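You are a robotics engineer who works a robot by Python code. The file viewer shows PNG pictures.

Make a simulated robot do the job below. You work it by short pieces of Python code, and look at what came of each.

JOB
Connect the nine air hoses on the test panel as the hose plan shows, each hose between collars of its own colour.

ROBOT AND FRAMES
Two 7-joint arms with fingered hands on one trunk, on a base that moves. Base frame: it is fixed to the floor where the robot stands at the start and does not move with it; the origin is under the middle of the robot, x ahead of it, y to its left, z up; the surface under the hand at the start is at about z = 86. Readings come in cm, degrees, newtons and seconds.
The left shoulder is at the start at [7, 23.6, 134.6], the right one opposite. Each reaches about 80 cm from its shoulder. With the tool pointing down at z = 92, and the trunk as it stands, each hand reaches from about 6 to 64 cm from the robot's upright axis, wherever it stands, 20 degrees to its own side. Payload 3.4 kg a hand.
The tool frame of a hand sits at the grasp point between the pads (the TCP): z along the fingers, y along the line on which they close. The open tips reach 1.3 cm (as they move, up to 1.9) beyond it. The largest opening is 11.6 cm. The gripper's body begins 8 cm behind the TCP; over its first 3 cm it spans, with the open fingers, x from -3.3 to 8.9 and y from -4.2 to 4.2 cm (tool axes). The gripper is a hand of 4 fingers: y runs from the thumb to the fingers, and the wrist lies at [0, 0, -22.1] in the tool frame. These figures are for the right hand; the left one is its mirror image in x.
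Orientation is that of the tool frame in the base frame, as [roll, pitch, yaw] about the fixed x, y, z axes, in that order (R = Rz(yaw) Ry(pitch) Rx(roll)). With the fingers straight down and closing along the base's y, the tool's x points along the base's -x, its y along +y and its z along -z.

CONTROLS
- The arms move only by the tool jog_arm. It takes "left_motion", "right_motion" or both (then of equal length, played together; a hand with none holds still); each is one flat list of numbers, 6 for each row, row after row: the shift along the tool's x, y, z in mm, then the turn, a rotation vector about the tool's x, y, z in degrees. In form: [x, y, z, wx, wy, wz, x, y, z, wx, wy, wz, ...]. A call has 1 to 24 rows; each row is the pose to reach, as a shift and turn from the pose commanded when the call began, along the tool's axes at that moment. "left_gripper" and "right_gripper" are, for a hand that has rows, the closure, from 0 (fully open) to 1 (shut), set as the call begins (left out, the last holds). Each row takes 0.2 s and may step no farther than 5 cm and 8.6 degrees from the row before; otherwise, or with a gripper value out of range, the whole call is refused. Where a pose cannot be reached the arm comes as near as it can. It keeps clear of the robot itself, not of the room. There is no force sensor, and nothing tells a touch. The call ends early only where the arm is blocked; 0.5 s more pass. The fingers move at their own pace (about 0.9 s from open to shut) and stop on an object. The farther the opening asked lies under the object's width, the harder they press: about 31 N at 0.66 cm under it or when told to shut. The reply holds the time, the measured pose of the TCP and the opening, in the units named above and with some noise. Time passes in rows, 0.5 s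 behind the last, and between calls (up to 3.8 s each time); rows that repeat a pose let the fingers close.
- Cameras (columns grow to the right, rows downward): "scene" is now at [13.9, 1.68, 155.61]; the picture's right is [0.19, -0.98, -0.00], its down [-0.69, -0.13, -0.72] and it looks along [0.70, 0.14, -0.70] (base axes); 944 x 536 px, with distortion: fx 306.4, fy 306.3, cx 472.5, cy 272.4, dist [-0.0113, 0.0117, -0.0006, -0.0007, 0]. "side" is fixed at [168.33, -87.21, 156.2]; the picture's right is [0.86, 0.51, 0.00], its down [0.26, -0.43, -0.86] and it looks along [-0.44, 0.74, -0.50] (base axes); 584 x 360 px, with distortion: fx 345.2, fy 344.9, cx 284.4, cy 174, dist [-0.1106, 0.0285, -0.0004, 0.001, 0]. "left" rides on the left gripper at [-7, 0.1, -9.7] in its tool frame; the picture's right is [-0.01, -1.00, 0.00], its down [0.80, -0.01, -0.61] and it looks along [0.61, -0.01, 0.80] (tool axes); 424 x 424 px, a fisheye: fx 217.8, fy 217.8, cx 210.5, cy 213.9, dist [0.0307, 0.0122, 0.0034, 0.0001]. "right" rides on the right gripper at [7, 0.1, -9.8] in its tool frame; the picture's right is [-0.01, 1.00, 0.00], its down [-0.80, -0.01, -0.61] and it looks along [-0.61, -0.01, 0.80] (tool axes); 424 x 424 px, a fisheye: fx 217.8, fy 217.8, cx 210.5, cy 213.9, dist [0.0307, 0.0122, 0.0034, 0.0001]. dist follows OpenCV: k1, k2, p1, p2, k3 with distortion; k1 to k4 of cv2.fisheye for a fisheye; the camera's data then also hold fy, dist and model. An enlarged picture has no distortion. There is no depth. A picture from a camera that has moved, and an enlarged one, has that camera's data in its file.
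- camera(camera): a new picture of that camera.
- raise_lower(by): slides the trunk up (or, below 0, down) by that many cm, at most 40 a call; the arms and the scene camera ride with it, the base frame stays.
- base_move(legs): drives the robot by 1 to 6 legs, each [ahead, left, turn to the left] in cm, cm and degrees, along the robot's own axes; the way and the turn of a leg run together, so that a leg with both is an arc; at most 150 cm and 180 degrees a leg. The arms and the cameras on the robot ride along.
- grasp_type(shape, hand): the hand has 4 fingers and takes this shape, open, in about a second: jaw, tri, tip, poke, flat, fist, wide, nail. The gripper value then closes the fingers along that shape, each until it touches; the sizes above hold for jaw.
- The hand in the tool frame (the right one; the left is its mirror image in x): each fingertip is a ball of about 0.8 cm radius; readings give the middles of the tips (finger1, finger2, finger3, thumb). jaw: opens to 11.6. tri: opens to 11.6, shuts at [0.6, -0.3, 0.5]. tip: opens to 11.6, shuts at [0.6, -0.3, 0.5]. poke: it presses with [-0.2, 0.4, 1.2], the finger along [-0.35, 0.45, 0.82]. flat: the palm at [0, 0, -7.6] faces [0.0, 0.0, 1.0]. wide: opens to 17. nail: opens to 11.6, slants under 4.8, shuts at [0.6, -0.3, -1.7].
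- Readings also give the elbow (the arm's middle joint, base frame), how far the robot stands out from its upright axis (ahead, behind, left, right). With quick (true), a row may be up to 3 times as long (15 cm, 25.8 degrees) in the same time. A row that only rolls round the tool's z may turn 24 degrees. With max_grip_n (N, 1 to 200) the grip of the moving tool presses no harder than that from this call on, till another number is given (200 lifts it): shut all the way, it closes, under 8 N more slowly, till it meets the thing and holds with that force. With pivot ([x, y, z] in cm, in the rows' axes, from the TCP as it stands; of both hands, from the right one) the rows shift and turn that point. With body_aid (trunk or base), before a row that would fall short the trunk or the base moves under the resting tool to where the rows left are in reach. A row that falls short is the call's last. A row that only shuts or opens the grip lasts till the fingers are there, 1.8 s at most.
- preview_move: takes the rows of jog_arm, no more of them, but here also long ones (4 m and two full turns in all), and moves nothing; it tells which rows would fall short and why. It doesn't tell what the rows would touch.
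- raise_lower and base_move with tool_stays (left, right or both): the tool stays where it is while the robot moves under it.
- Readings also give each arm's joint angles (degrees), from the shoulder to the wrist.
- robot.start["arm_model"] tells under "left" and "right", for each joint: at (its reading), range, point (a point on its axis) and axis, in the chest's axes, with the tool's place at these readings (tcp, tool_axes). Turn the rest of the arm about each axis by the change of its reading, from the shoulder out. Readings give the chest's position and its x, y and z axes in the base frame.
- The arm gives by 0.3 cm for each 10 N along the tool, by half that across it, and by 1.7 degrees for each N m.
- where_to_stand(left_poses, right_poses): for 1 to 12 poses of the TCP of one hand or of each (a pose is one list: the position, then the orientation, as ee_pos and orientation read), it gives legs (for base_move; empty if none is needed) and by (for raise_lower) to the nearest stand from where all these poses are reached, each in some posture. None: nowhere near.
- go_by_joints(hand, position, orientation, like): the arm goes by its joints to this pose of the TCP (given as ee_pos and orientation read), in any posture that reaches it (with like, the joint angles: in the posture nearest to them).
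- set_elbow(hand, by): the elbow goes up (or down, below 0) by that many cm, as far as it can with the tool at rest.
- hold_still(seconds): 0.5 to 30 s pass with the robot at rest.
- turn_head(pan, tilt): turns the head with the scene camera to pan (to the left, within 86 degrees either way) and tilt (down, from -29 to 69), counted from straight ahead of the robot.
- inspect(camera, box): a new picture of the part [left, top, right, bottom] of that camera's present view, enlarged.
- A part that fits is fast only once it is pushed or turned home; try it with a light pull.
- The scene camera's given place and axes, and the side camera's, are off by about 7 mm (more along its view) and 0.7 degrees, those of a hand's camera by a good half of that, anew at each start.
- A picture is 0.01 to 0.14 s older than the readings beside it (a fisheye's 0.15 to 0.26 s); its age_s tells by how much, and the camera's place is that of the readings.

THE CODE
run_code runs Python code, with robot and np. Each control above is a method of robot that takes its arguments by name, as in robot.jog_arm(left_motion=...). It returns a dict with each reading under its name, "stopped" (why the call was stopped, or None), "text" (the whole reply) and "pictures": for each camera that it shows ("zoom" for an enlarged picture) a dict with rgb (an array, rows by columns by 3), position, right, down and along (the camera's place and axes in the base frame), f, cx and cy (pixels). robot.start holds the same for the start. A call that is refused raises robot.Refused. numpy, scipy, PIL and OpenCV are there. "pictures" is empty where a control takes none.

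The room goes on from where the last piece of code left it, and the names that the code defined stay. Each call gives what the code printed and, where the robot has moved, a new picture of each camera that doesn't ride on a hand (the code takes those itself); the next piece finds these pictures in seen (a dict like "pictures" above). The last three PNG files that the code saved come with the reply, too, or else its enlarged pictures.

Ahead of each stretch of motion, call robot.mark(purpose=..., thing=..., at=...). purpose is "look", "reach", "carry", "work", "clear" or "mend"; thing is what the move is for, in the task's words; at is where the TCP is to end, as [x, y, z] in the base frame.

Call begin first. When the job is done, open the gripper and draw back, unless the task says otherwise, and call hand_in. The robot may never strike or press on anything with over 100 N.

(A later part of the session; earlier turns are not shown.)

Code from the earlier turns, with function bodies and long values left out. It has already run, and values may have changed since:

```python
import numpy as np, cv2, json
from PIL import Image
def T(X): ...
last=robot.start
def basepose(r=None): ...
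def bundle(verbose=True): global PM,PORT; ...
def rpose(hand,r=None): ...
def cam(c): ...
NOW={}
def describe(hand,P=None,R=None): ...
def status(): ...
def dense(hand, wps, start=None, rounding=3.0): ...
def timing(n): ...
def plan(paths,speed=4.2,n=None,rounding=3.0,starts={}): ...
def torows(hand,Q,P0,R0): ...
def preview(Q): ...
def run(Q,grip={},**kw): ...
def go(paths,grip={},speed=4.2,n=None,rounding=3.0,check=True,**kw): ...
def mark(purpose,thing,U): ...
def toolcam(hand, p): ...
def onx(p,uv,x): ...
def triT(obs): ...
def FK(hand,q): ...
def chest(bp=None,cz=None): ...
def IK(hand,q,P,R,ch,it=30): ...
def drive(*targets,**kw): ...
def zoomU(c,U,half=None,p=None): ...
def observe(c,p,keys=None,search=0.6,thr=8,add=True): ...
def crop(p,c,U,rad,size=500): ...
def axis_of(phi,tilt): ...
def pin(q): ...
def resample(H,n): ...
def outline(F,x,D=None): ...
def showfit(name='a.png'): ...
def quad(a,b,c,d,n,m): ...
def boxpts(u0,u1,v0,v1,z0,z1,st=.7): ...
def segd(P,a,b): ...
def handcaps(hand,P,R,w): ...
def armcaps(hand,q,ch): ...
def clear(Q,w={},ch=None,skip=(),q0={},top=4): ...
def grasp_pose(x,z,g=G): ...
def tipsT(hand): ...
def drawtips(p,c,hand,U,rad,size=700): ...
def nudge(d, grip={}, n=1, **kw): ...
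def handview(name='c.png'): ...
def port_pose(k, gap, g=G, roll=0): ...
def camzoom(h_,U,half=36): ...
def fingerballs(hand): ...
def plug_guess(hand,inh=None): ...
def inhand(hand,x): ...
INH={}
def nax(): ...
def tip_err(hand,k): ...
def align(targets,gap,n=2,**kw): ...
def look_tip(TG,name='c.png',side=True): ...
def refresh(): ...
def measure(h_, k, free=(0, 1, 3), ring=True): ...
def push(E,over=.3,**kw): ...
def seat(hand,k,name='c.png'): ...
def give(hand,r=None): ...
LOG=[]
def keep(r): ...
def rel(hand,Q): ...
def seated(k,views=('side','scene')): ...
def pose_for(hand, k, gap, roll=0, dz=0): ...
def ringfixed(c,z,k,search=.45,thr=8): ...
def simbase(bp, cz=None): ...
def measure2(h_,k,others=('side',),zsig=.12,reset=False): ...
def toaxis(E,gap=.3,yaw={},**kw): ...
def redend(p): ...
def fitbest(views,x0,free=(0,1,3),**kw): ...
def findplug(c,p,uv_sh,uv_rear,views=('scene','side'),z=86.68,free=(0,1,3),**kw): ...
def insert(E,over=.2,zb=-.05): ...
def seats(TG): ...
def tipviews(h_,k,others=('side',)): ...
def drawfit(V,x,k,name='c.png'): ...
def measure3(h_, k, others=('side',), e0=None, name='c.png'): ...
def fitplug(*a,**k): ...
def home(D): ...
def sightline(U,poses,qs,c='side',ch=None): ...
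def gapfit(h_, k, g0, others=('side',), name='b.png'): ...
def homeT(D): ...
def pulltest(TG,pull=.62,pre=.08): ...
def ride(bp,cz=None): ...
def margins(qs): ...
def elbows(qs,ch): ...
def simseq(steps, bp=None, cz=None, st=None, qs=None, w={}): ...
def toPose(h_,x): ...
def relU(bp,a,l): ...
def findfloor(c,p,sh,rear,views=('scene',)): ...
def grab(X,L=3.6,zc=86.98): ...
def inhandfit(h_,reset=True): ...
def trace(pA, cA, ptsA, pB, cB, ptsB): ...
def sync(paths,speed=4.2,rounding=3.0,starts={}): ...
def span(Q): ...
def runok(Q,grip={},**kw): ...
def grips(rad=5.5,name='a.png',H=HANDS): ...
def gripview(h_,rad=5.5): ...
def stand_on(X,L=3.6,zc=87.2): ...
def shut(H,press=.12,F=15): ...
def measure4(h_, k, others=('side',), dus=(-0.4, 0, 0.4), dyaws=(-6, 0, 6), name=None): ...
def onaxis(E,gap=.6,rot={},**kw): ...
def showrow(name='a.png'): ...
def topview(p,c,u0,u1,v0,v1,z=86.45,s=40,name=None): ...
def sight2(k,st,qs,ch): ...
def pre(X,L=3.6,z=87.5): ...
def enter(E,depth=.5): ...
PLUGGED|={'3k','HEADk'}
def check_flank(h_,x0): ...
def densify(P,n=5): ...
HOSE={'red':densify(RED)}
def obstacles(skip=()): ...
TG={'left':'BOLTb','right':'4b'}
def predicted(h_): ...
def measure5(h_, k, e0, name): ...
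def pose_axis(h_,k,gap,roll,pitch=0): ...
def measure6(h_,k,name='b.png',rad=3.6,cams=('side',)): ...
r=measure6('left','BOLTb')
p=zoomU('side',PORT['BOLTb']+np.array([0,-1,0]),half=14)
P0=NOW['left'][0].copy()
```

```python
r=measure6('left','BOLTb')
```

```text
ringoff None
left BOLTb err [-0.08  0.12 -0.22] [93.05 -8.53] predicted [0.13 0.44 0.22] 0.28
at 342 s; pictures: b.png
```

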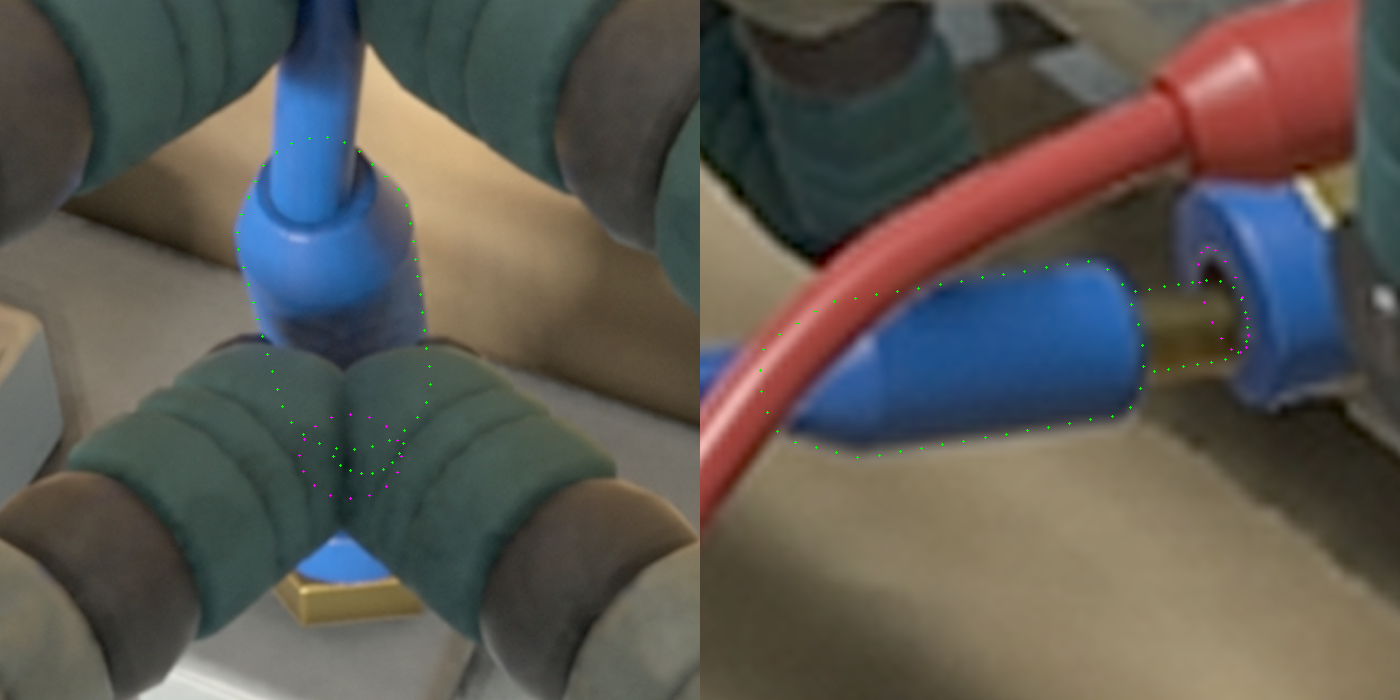

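```python
mark('mend','blue hose plug at BOLT blue port',NOW['left'][0]+np.array([0,-.5,.05]))
P0=NOW['left'][0].copy()
nudge({'left':[[0,-.45,0],[0,-.85,.06]]})
print(NOW['left'][0]-P0,last['left_fingertips'],T(last['chest position']))
```

```text
[-0.06 -0.39  0.08] [[-1.88, 1.01, 0.43], [1.96, 0.49, 0.21], [1.88, -0.61, 0.3], [-1.9, -0.89, 0.37]] [ 70.76 -23.41 132.43]
at 343 s; pictures: scene, side
```

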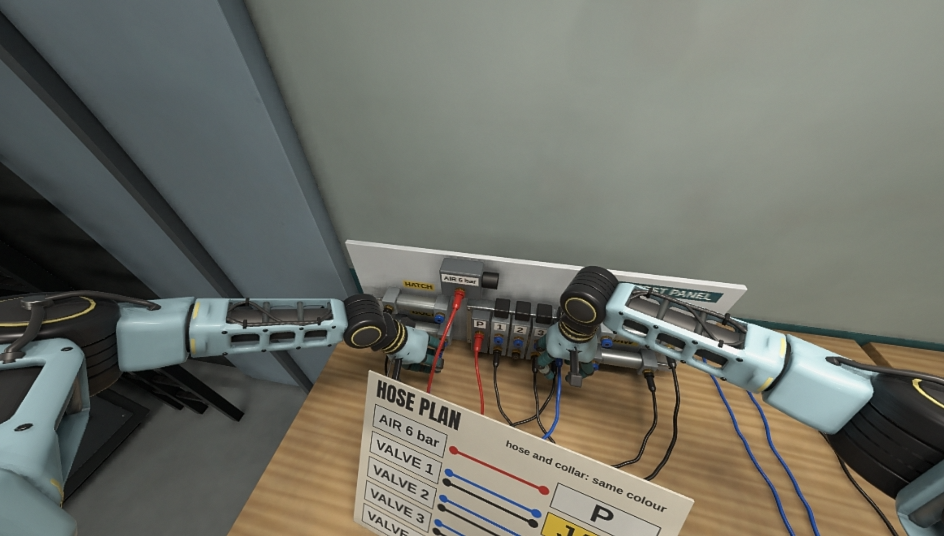

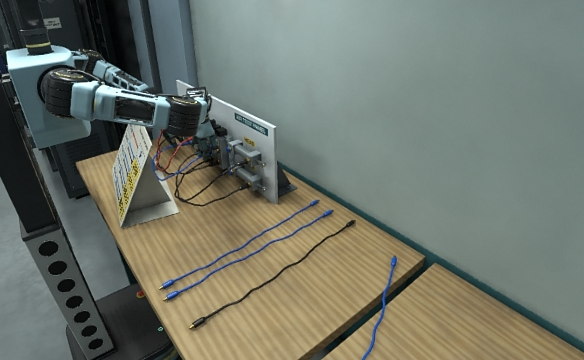

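```python
r=measure6('left','BOLTb')
```

```text
ringoff None
left BOLTb err [ 0.19 -0.03  0.18] [87.79 -3.9 ] predicted [0.05 0.06 0.32] 0.27
at 343 s; pictures: b.png
```

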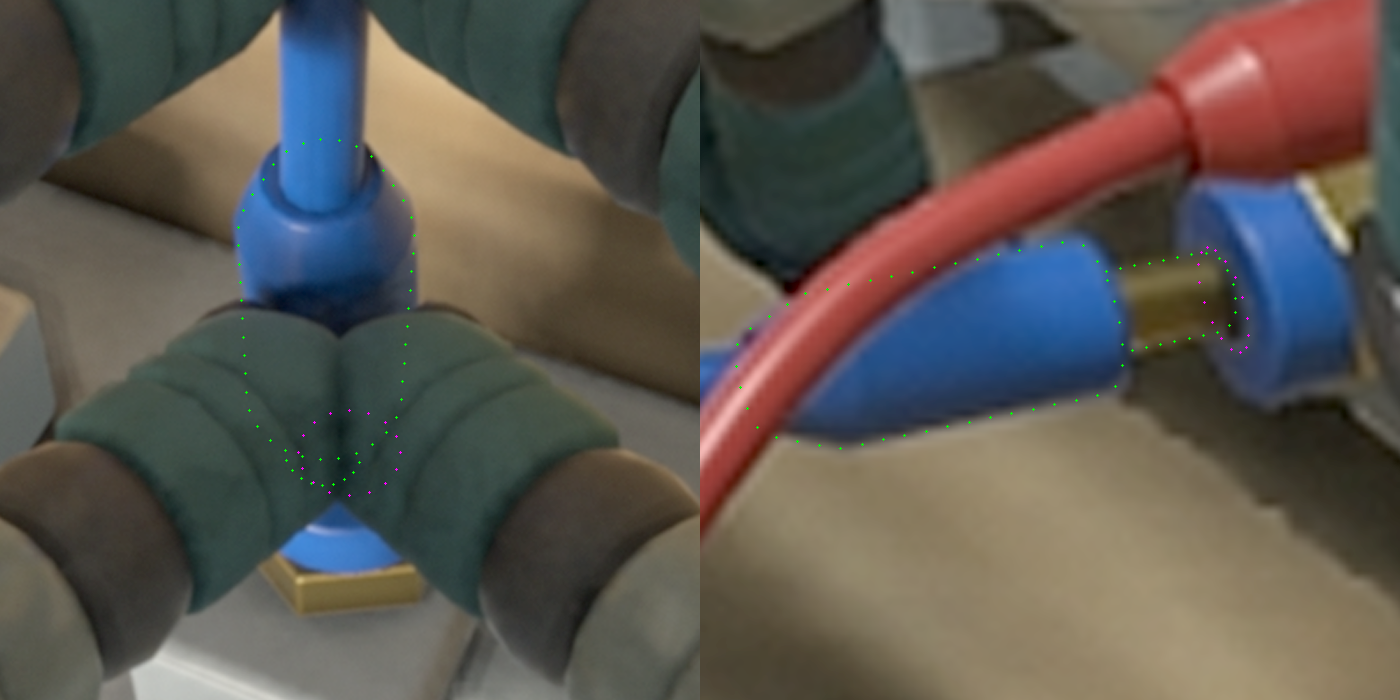

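```python
mark('work','blue hose plug into BOLT blue port',NOW['left'][0]+np.array([0,.85,0]))
P0=NOW['left'][0].copy()
nudge({'left':[[-.02,.2,-.01],[-.03,.45,-.03],[-.03,.7,-.04],[-.03,.92,-.05]]})
print(NOW['left'][0]-P0,last['left_fingertips'],T(last['chest position']))
```

```text
[ 0.05  0.53 -0.08] [[-1.88, 1.01, 0.43], [1.96, 0.49, 0.21], [1.88, -0.61, 0.3], [-1.9, -0.89, 0.37]] [ 70.78 -23.52 132.48]
at 344 s; pictures: scene, side
```

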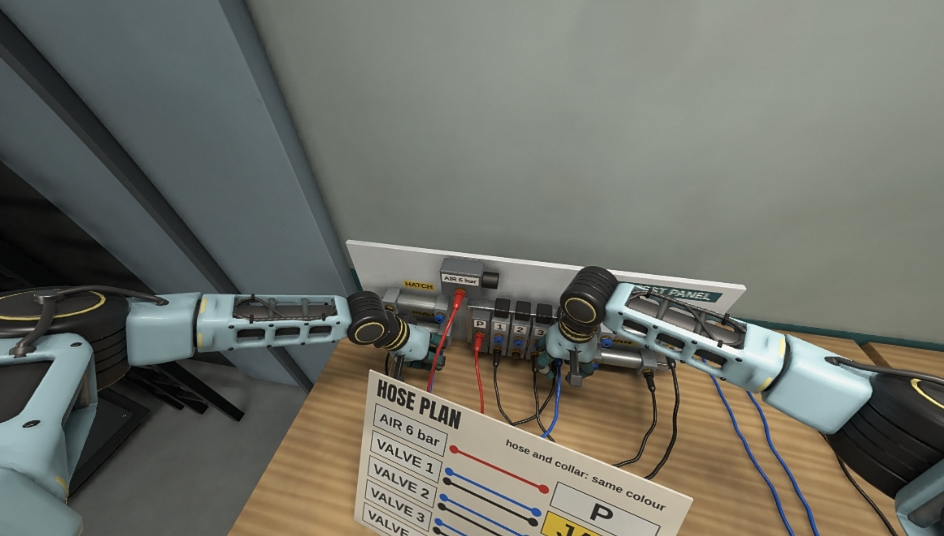

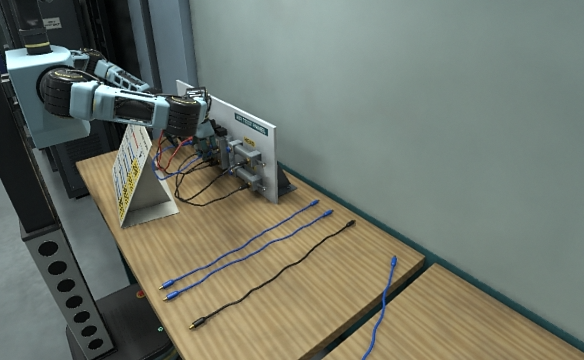

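```python
r=measure6('left','BOLTb')
```

```text
ringoff None
left BOLTb err [0.09 0.29 0.08] [92.57 -4.62] predicted [0.12 0.58 0.23] 0.27
at 344 s; pictures: b.png
```

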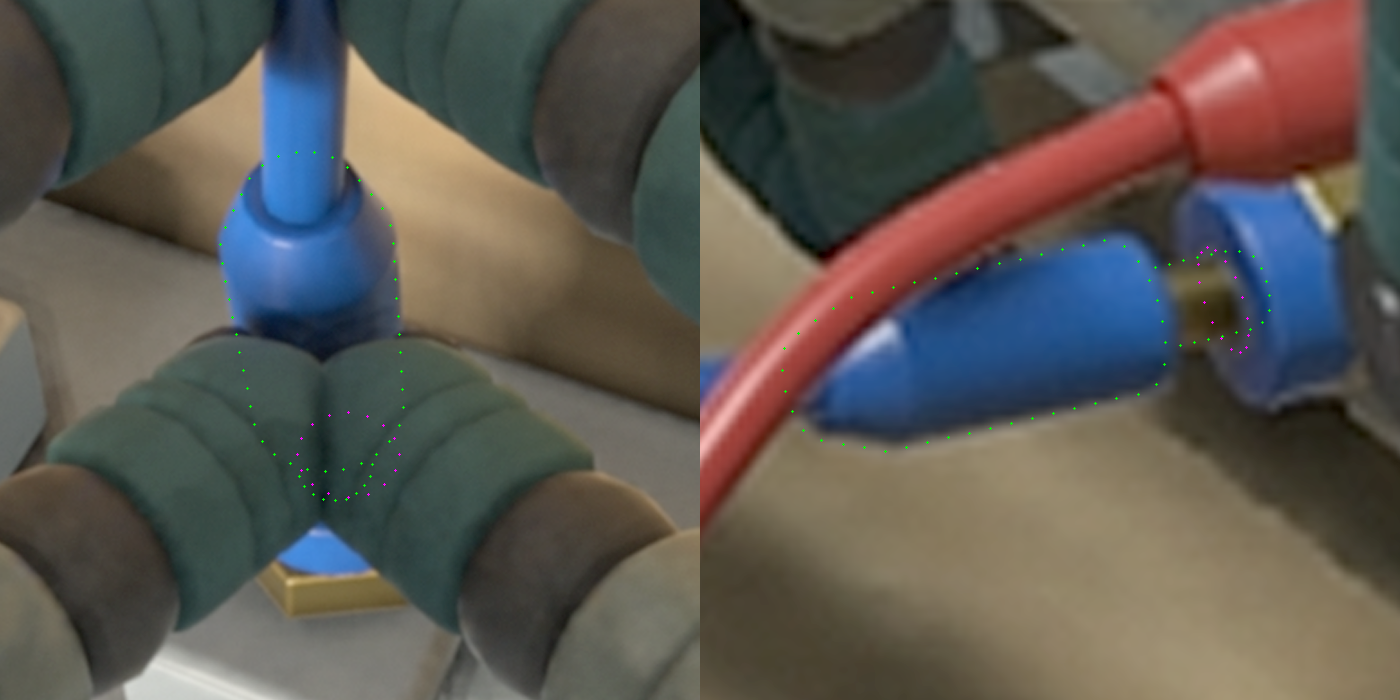

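```python
mark('work','blue hose plug into BOLT blue port',NOW['left'][0]+np.array([-.1,.6,0]))
P0=NOW['left'][0].copy()
nudge({'left':[[-.06,.25,-.02],[-.1,.5,-.04],[-.12,.72,-.05]]})
print(NOW['left'][0]-P0,last['left_fingertips'],T(last['chest position']))
```

```text
[-0.06  0.55 -0.14] [[-1.88, 1.01, 0.43], [1.96, 0.49, 0.21], [1.88, -0.61, 0.3], [-1.9, -0.89, 0.37]] [ 70.74 -23.69 132.59]
at 345 s; pictures: scene, side
```

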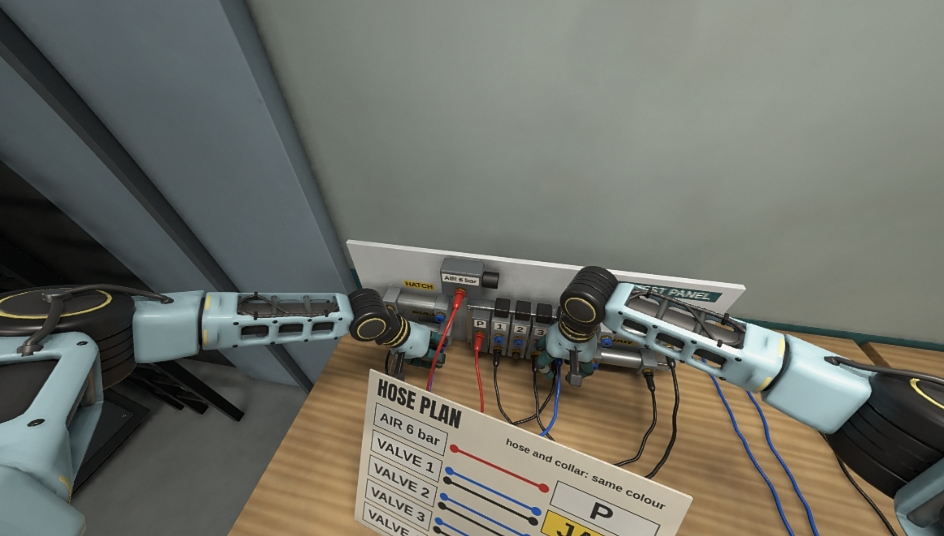

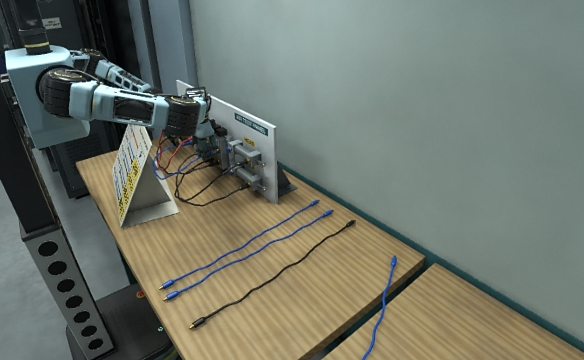

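```python
r=measure6('left','BOLTb'); status()
```

```text
ringoff None
left BOLTb err [0.14 0.7  0.14] [90.81 -1.45] predicted [0.07 1.12 0.08] 0.27
left [ 54.73  24.35  93.35  95.32  13.29 -23.92] w 0.43 elb [ 26.31   0.79 127.56] q [75.9, 55.5, -108.0, 103.3, 76.8, -36.6, -35.9]
right [80.84 23.87 97.9  90.3   1.9  -0.02] w 2.09 elb [105.89   6.79 124.56] q [71.1, 30.7, -88.1, 92.7, 71.6, -82.2, -27.8]
base [ 70.95 -23.75  89.3 ] chest z 132.59 t 345.4
at 345 s; pictures: b.png
```

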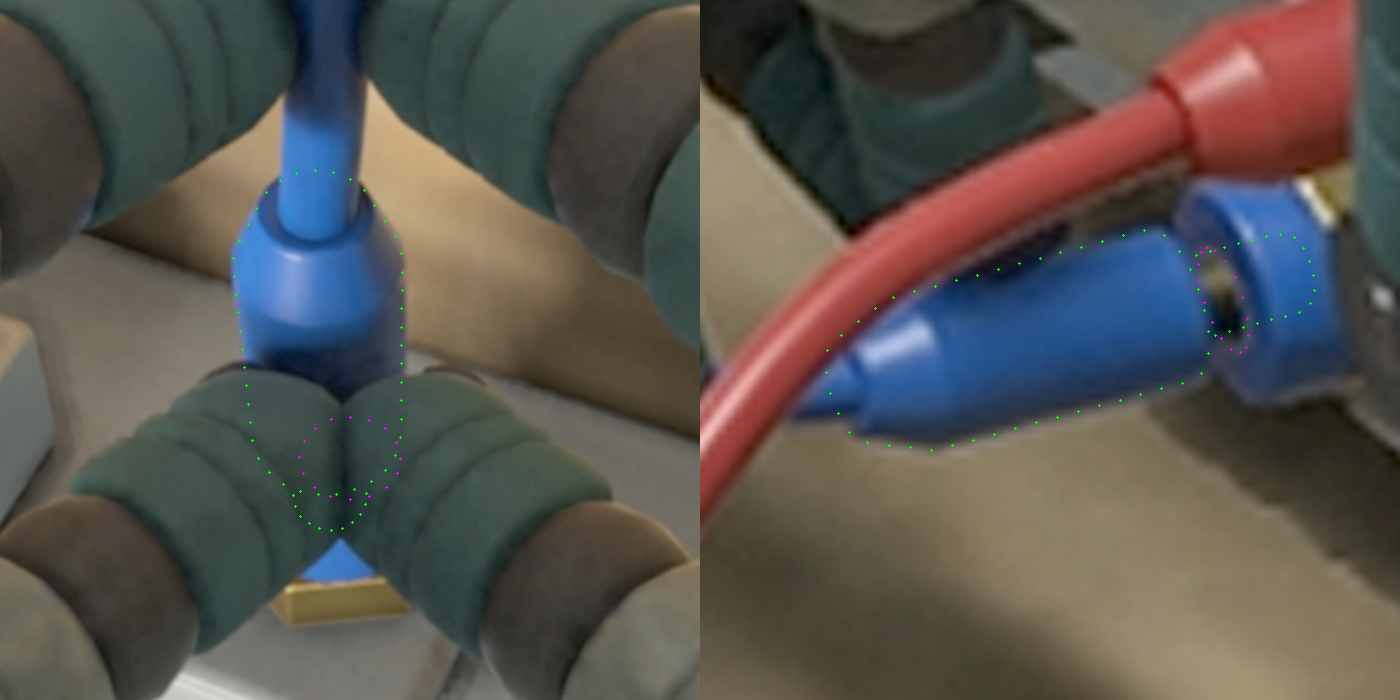

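```python
INH['left']=(np.array([3.65,.05,.55]),np.array([1.,0,0]))
tl=pose_for('left','BOLTb',-.88,-22); print(tl)
Q=sync({'left':[tl]},speed=2.5); print(Q['left']); clear(Q,{'left':2.3},top=6); print(preview(Q))
```

```text
[ 55.13  24.26  92.48  90.2   -0.   -22.  ]
[[ 54.77  24.34  93.27  94.83  12.03 -23.73]
 [ 54.84  24.32  93.1   93.86   9.5  -23.37]
 [ 54.94  24.3   92.89  92.64   6.33 -22.91]
 [ 55.03  24.28  92.69  91.42   3.17 -22.46]
 [ 55.09  24.26  92.55  90.61   1.06 -22.15]
 [ 55.13  24.26  92.48  90.2   -0.   -22.  ]]
left/palm/HATCHb 0.7@5; left/link/HATCHb 1.0@5; left/tip/BOLTb 1.4@2; left/cam/red 2.2@0; left/palm/caps 2.3@5; left/link/caps 2.6@5; left/wrist/sign 5.4@0; left/fore/sign 5.8@0; both// 15.4@5 | n 6
every row is in reach
left fingertips at the last pose, as now bent (base frame): [[60.6, 2.3, 92.6], [61.4, 6.1, 92.5], [60.5, 6.4, 92.1], [59.0, 2.9, 91.9]]
at 345 s; pictures: scene, side
```

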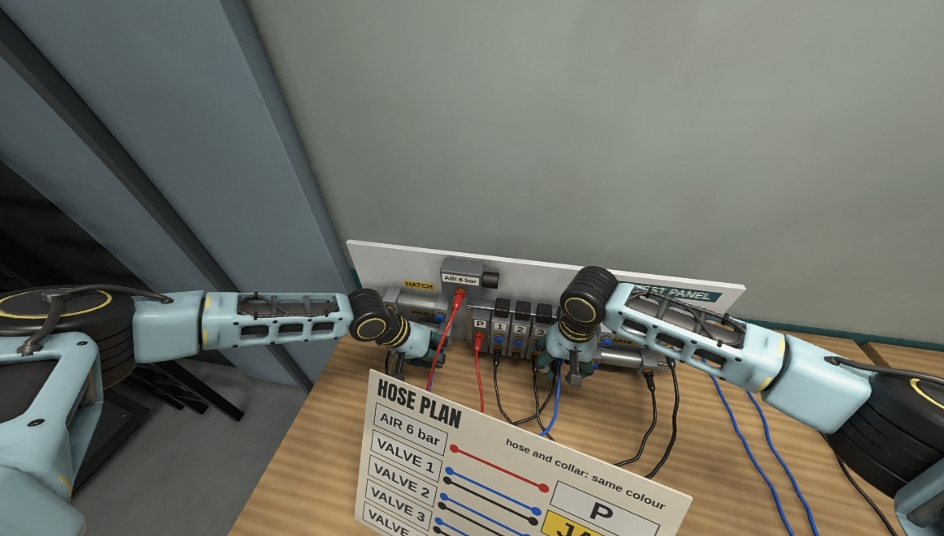

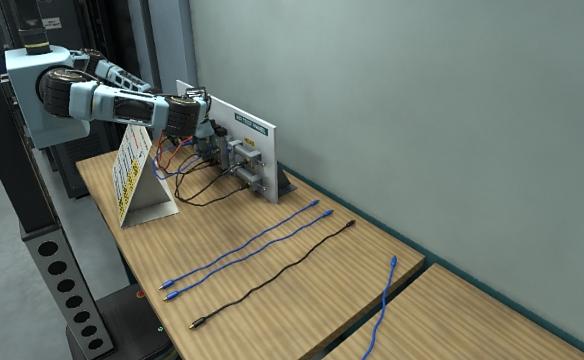

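```python
tl=np.array([55.13,24.26,92.40,90.2,2.5,-22])
mark('mend','regrip blue hose plug in BOLT blue port',tl)
P0=NOW['left'][0].copy()
nudge({'left':[[0,.15,0],[0,.28,0]]}); print(NOW['left'][0]-P0,T(last['chest position']))
pl=-23.48-T(last['chest position'])[1]; print('preload',pl)
cur=describe('left'); t2=tl.copy(); t2[1]-=pl*1.2
Q=sync({'left':[t2]},speed=3.2); h0=cur.copy(); h0[1]-=pl*1.2
Q['left']=np.vstack([h0,Q['left']]); print(Q['left'])
runok(Q,{'left':.79})
```

```text
[0.04 0.36 0.01] [ 70.73 -23.63 132.59]
preload 0.1546016371136112
[[ 54.77  24.53  93.36  95.28  13.3  -23.8 ]
 [ 54.84  24.59  93.19  94.36  11.34 -23.47]
 [ 54.97  24.36  92.84  92.51   7.41 -22.82]
 [ 55.08  24.17  92.55  90.97   4.14 -22.27]
 [ 55.13  24.07  92.4   90.2    2.5  -22.  ]]
{"left joints allow a turn about the tool's z of": [120.0, -240.0]}
None
left [ 55.22  24.51  92.5   90.24   2.6  -22.15] w 2.38 elb [ 28.81   3.07 126.7 ] q [75.3, 48.9, -105.1, 92.3, 95.4, -47.4, -52.1]
right [80.83 23.86 97.85 90.28  1.86 -0.05] w 2.09 elb [106.36   6.67 124.39] q [71.1, 30.9, -88.1, 93.2, 71.5, -82.2, -27.5]
base [ 70.96 -23.74  89.3 ] chest z 132.58 t 348.1
[[-1.88, 1.96, 0.54], [1.88, 1.97, 0.51], [1.82, -2.01, 0.5], [-1.93, -2.14, 0.44]] [[1.93, 1.85, 0.56], [-1.9, 1.89, 0.47], [-1.96, -1.78, 0.46], [1.9, -1.95, 0.44]]
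at 348 s; pictures: scene, side
```

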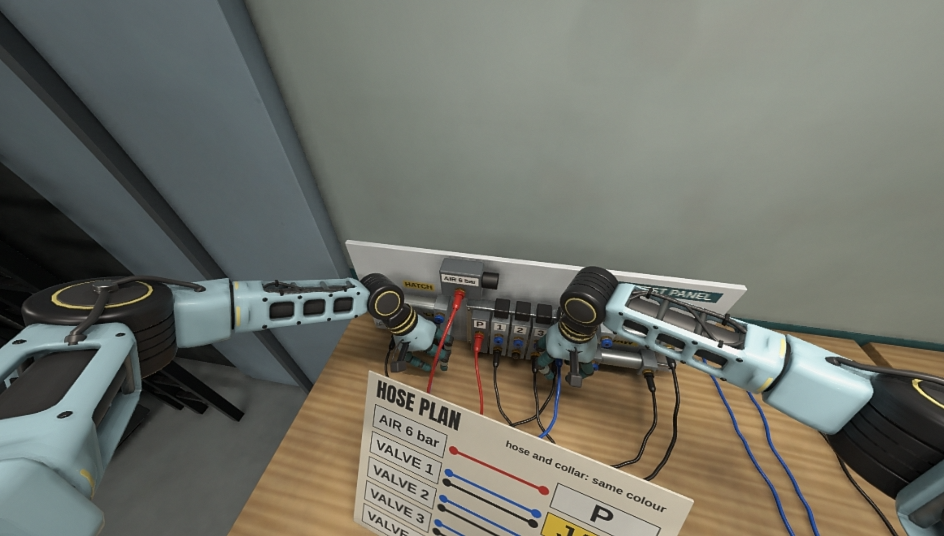

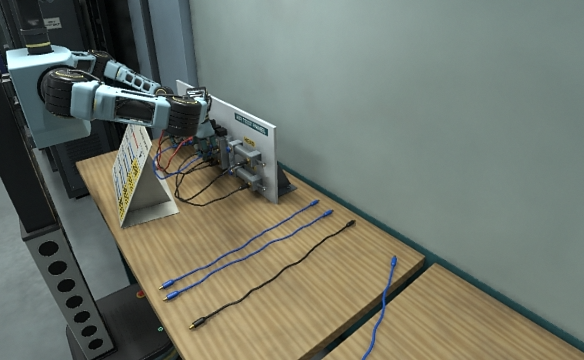

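```python
r=measure6('left','BOLTb'); seats(TG); print(T(last['chest position']))
```

```text
ringoff None
left BOLTb err [-0.02  1.04  0.53] [92.23  4.18] predicted [0.09 1.15 0.24] 0.28
[ 70.66 -23.42 132.58]
at 348 s; pictures: b.png, c.png
```

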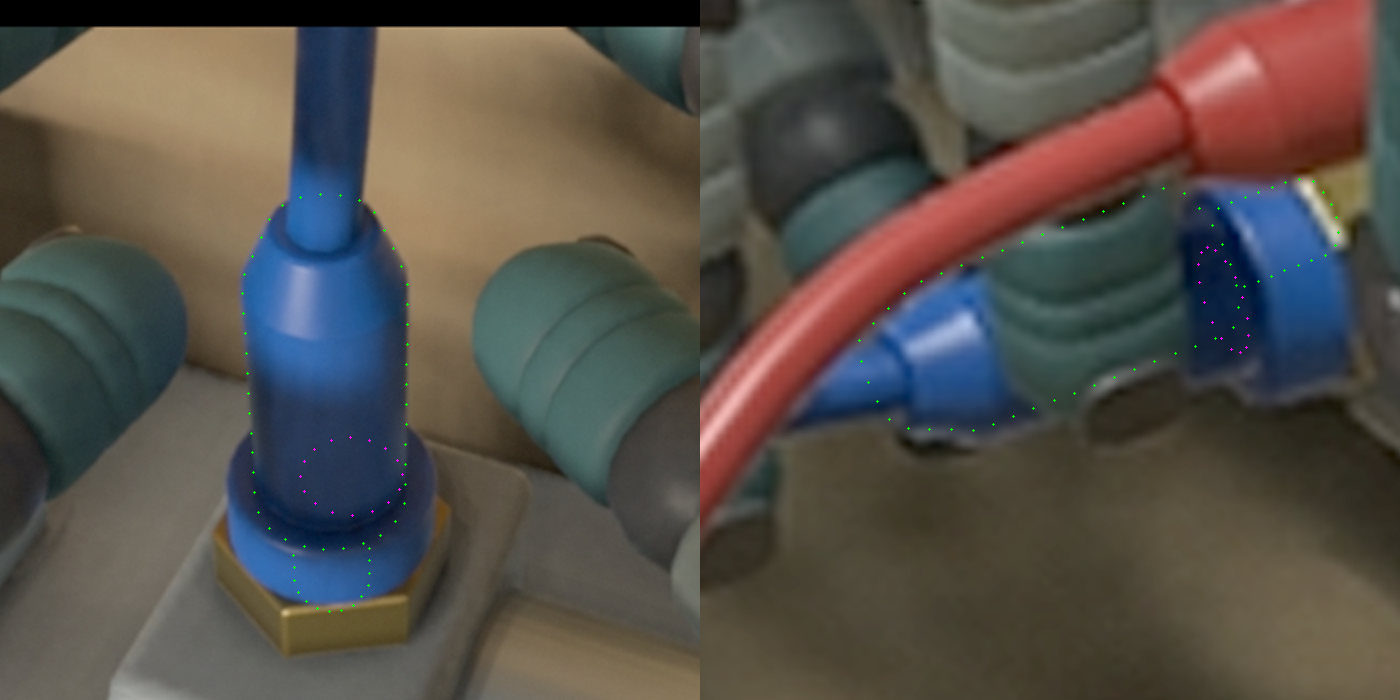

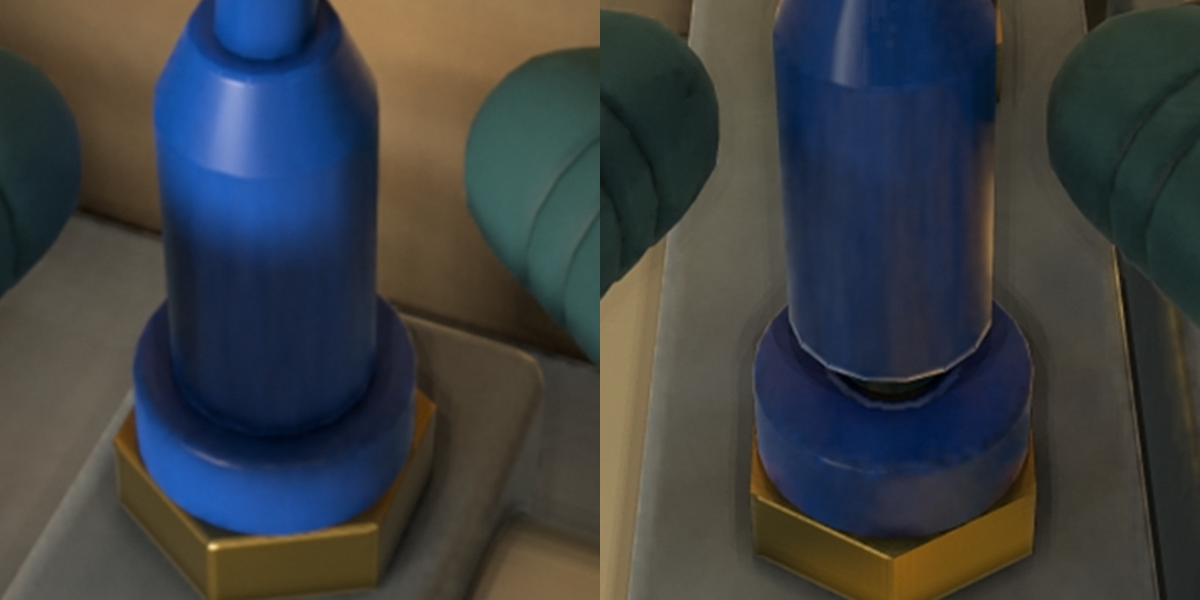

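```python
mark('work','press blue hose plugs home in valve 4 and BOLT',NOW['right'][0]+np.array([0,.4,.15]))
dl=NOW['left'][1][:,2]*.15
nudge({'left':[dl,dl],'right':[[0,0,.15],[0,0,.15]]},grip={'left':1,'right':1},max_grip_n=22)
print(last['left_fingertips'],last['right_fingertips'])
homeT({'left':[0,.7,0],'right':[0,1.05,0]}); print(T(last['chest position']))
```

```text
[[-1.88, 0.78, 0.59], [1.85, 1.34, 0.51], [1.87, -1.39, 0.47], [-1.92, -0.93, 0.52]] [[1.79, 0.96, 0.63], [-1.95, 1.49, 0.36], [-1.91, -1.33, 0.51], [1.84, -0.98, 0.59]]
left moved [0.07 0.06 0.06] asked [0, 0.7, 0] [[-1.9, 0.51, 0.54], [1.95, 1.22, 0.43], [1.92, -1.22, 0.54], [-1.87, -0.66, 0.36]] 0.1
right moved [-0.11  0.53  0.06] asked [0, 1.05, 0] [[1.89, 0.93, 0.64], [-1.91, 1.24, 0.33], [-1.94, -1.08, 0.39], [1.84, -0.98, 0.59]] 0.17
chest [ 0.07 -0.51 -0.03]
[ 70.72 -23.93 132.55]
at 351 s; pictures: scene, side
```

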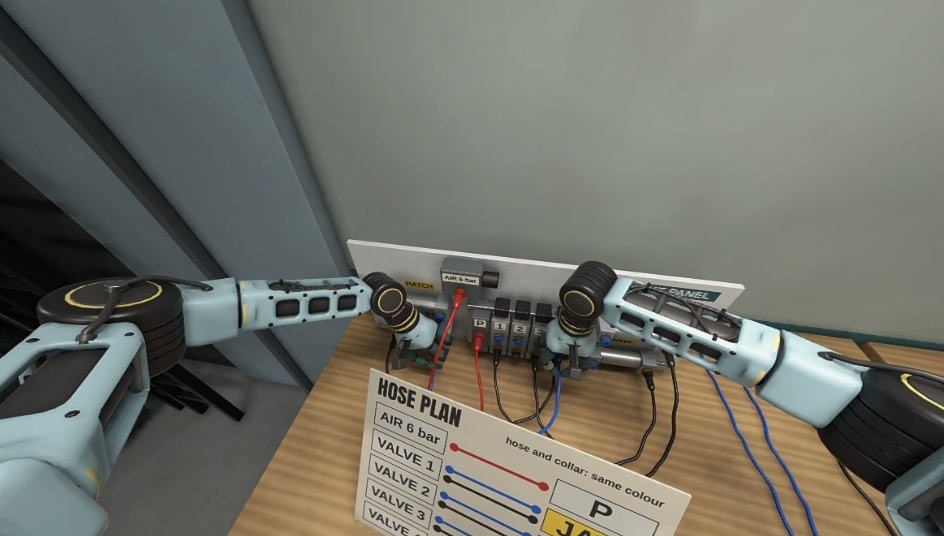

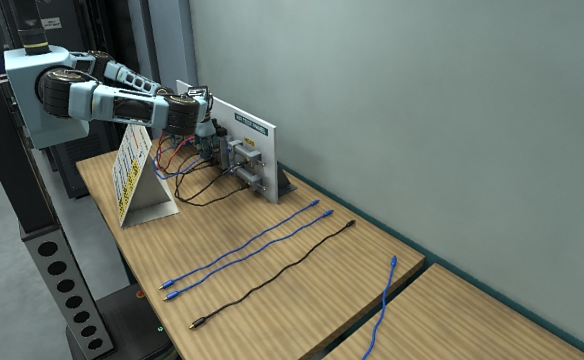

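```python
seats(TG); status()
```

```text
left [ 55.23  24.63  92.36  90.39   2.18 -22.05] w 0.1 elb [ 29.24   3.25 126.5 ] q [74.7, 47.5, -104.5, 89.7, 96.8, -48.1, -53.8]
right [80.84 24.55 98.14 90.2   1.52 -0.1 ] w 0.17 elb [105.75   6.62 124.65] q [71.4, 29.5, -87.6, 90.0, 72.4, -82.6, -29.4]
base [ 70.96 -23.76  89.3 ] chest z 132.55 t 350.5
at 351 s; pictures: c.png
```

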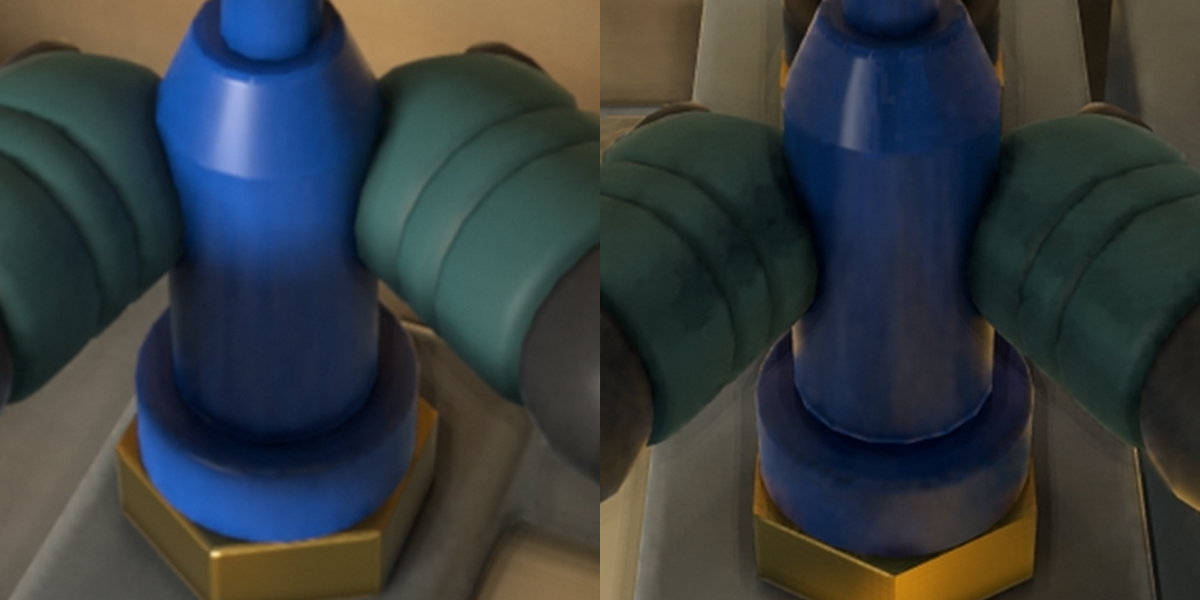

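```python
mark('work','pull test of blue hose plugs in valve 4 and BOLT',NOW['right'][0])
pulltest(TG,pull=1.1,pre=-.2); print(T(last['chest position']))
```

```text
left moved under pull [-0.13 -0.02 -0.01] [[-1.93, 0.47, 0.4], [1.95, 1.22, 0.43], [1.96, -1.04, 0.51], [-1.87, -0.66, 0.36]]
right moved under pull [-0.03 -0.28  0.  ] [[1.89, 0.93, 0.64], [-1.91, 1.24, 0.33], [-1.94, -1.08, 0.39], [1.84, -0.98, 0.59]]
chest [-0.    0.85 -0.12]
[ 70.72 -23.08 132.43]
at 352 s; pictures: scene, side, c.png
```

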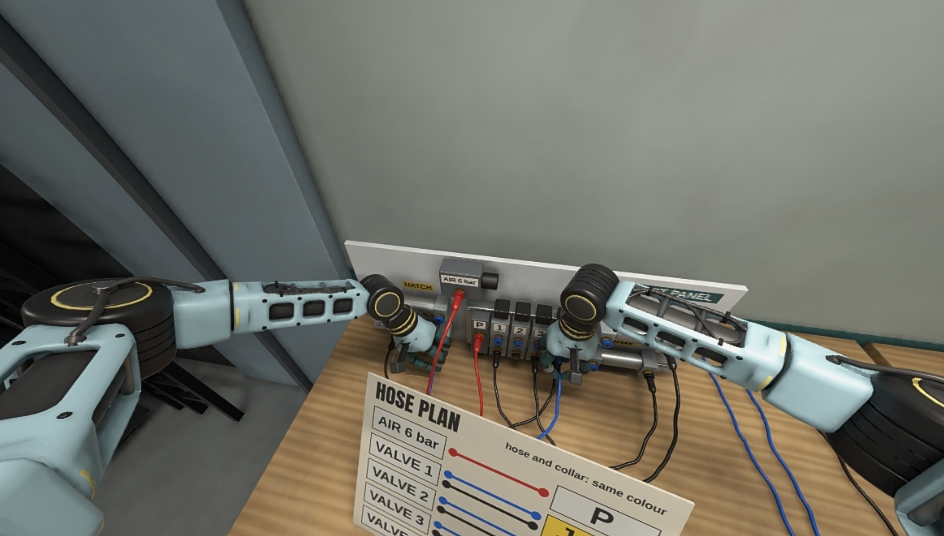

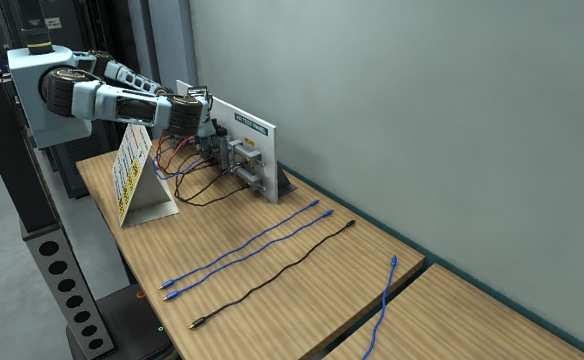

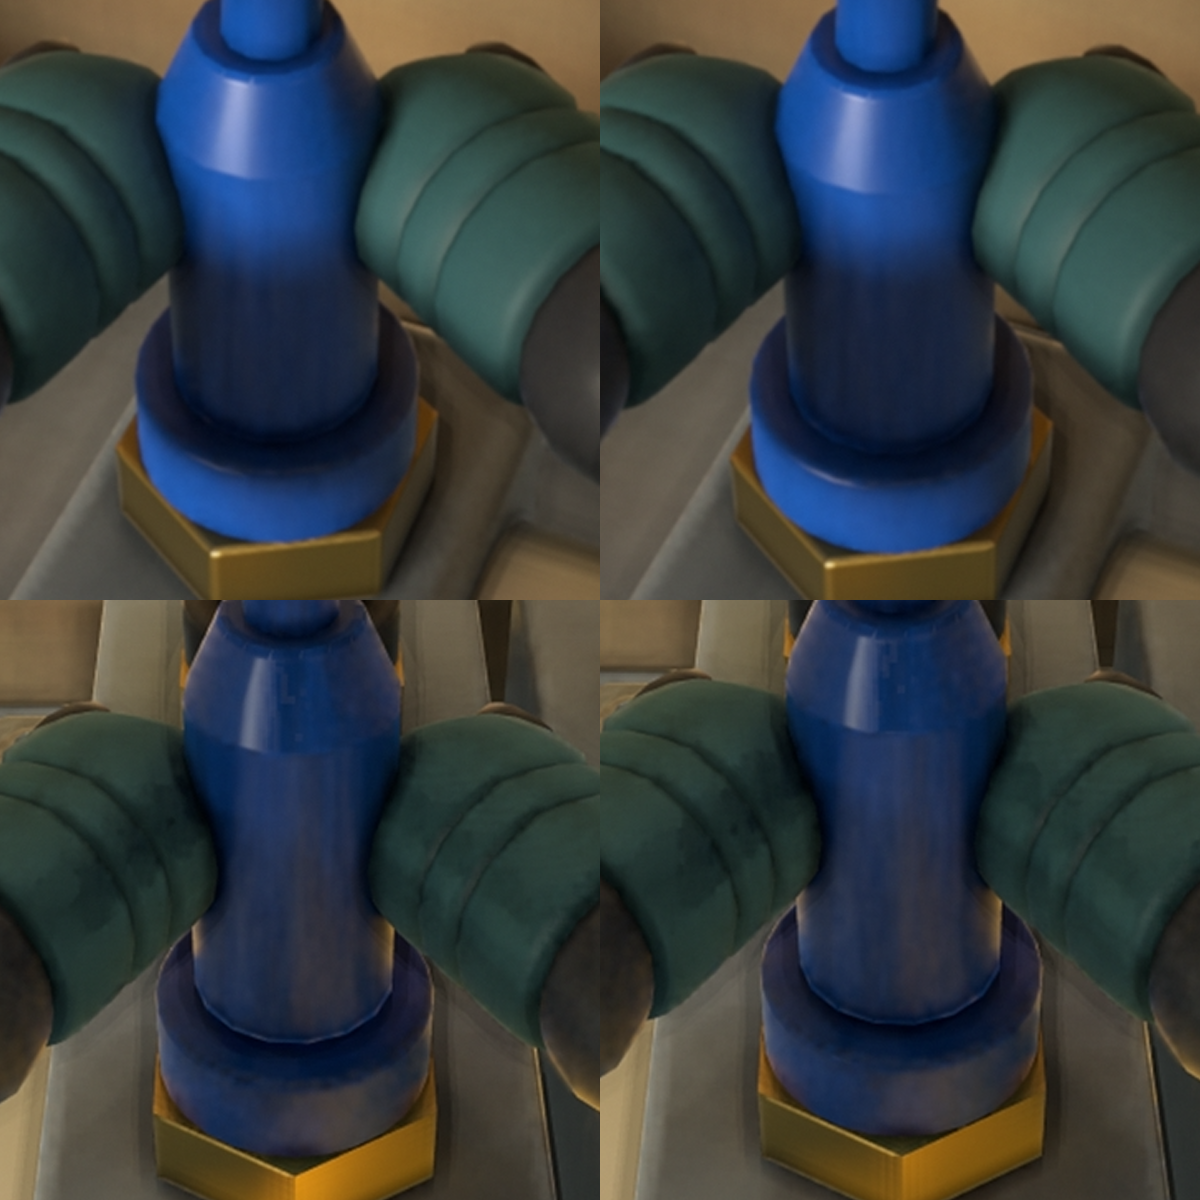

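```python
PLUGGED|={'4b','BOLTb'}
print(LOG[-1].keys())
```

```text
dict_keys(['stopped', 'time_s', 'left_ee_pos', 'left_orientation', 'left_width', 'left_shape', 'left_fingertips', 'left_joint angles', 'left_elbow', 'right_ee_pos', 'right_orientation', 'right_width', 'right_shape', 'right_fingertips', 'right_joint angles', 'right_elbow', "left joints allow a turn about the tool's z of", "right joints allow a turn about the tool's z of", 'trunk travel left (down, up)', 'robot x, y, heading', 'stands out', 'chest position', 'chest axes', 'head pan, tilt'])
at 352 s; pictures: none, as the robot has not moved
```

```python
np.set_printoptions(precision=1,suppress=True,linewidth=200)
prev=None
for r in LOG:
    if r['time_s']>270 and r['time_s']<336:
        row=np.r_[describe('left',*rpose('left',r)),describe('right',*rpose('right',r)),basepose(r)]
        if prev is None or np.abs(row-prev).max()>1.5:
            print(round(r['time_s']),row[:6],r['left_width'],row[6:12],r['right_width'],row[12:],round(r['chest position'][2]),'elbL',T(r['left_elbow']))
        prev=row
np.set_printoptions(precision=2,suppress=True,linewidth=200)
print({k:np.round(v[[0,len(v)//4,len(v)//2,3*len(v)//4,-1]],1).tolist() for k,v in HOSE.items()})
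```

```text
270 [101.8  12.3 102.2 175.7  -0.1   0.4] 2.14 [147.6  25.6  87.5  27.2   0.    0.1] 2.63 [114.1 -24.6  75.8] 132 elbL [ 73.1   7.2 134. ]
275 [110.   15.5  98.8 192.   -0.1   0.1] 2.51 [156.4  28.6 100.8  17.9  -0.6   0.2] 0.84 [114.1 -24.6  75.8] 133 elbL [ 81.9  13.8 133.3]
277 [110.3  14.9  87.9 195.    0.1  -0.2] 2.13 [156.   28.4  98.7  18.    0.2   0. ] 0.84 [114.1 -24.6  75.8] 132 elbL [ 85.1  14.1 127.7]
281 [108.2  18.8 104.7 178.    0.1  -0.3] 0.93 [153.6  13.1 105.8 355.1   0.1   0.2] 0.83 [114.1 -24.6  75.8] 133 elbL [ 79.7  12.2 136.2]
283 [ 81.4  17.1 104.8 190.5  -0.1  -0.4] 0.91 [126.9  21.3 105.9   7.8  -0.   -0.2] 0.83 [ 96.4 -23.6  88.2] 133 elbL [ 55.    4.3 136. ]
288 [76.4 21.8 93.4 90.2  0.1 -0. ] 0.88 [100.8  22.7 102.5  90.2   0.4   0.1] 0.79 [ 96.4 -23.6  88.2] 133 elbL [ 55.7   5.4 131. ]
289 [76.6 22.  93.7 90.4  2.8 -0.2] 0.88 [100.9  23.  102.2  90.1   0.4   0. ] 0.79 [ 96.4 -23.6  88.2] 133 elbL [ 55.8   5.5 131.7]
310 [107.3  11.8 105.9 177.9   0.1   0.2] 1.75 [152.4   7.1  87.5 351.3   0.2  -0.2] 2.74 [ 96.4 -23.6  88.2] 133 elbL [ 77.7  11.  137.2]
311 [107.2  11.8 105.8 177.9   0.1   0.2] 1.75 [152.1   7.4  87.5 352.9  -0.    0. ] 2.74 [ 96.4 -23.6  88.2] 133 elbL [ 77.7  11.  137.2]
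314 [108.7  10.6 101.3 178.4  -0.1  -0.1] 2.32 [157.8   6.5  96.6 354.   -0.1   0.1] 1.01 [ 96.4 -23.6  88.2] 132 elbL [ 80.5  10.6 135.7]
315 [109.   10.1  87.5 185.    0.2  -0.1] 2.32 [157.8   6.5  96.6 353.9  -0.   -0. ] 0.97 [ 96.4 -23.6  88.2] 133 elbL [ 82.    8.9 124.4]
322 [ 75.6  19.7 116.  178.1  -0.1   0.4] 0.99 [123.7  17.1 114.2 359.9  -0.3   0.1] 0.96 [ 96.4 -23.6  88.2] 132 elbL [ 51.5   0.9 136.5]
324 [ 49.3  19.1 116.2 179.6   0.1   0.4] 0.99 [ 97.4  17.4 114.    1.2  -0.2  -0. ] 0.96 [ 71.  -23.7  89.3] 133 elbL [ 25.3  -0.4 136.2]
329 [ 54.8  22.1  92.7  90.2   0.3 -20.1] 0.98 [80.6 21.9 98.8 90.3 -0.1 -0.3] 0.96 [ 71.  -23.7  89.3] 133 elbL [ 27.8   2.1 127.1]
330 [ 55.2  22.6  92.7  91.1   2.2 -20.3] 0.98 [80.9 22.2 98.8 90.3  2.  -0. ] 0.96 [ 71.  -23.7  89.3] 133 elbL [ 28.1   2.2 127. ]
331 [ 55.1  24.1  92.9  91.1   2.2 -20.3] 0.7 [80.8 23.5 98.6 90.3  1.9 -0. ] 0.96 [ 71.  -23.7  89.3] 132 elbL [ 28.3   2.7 127.2]
{'red': [[59.9, 25.6, 109.6], [57.1, 16.7, 107.0], [53.3, 10.5, 97.0], [63.4, 12.2, 91.3], [64.2, 23.3, 97.3]]}
at 352 s; pictures: none, as the robot has not moved
```

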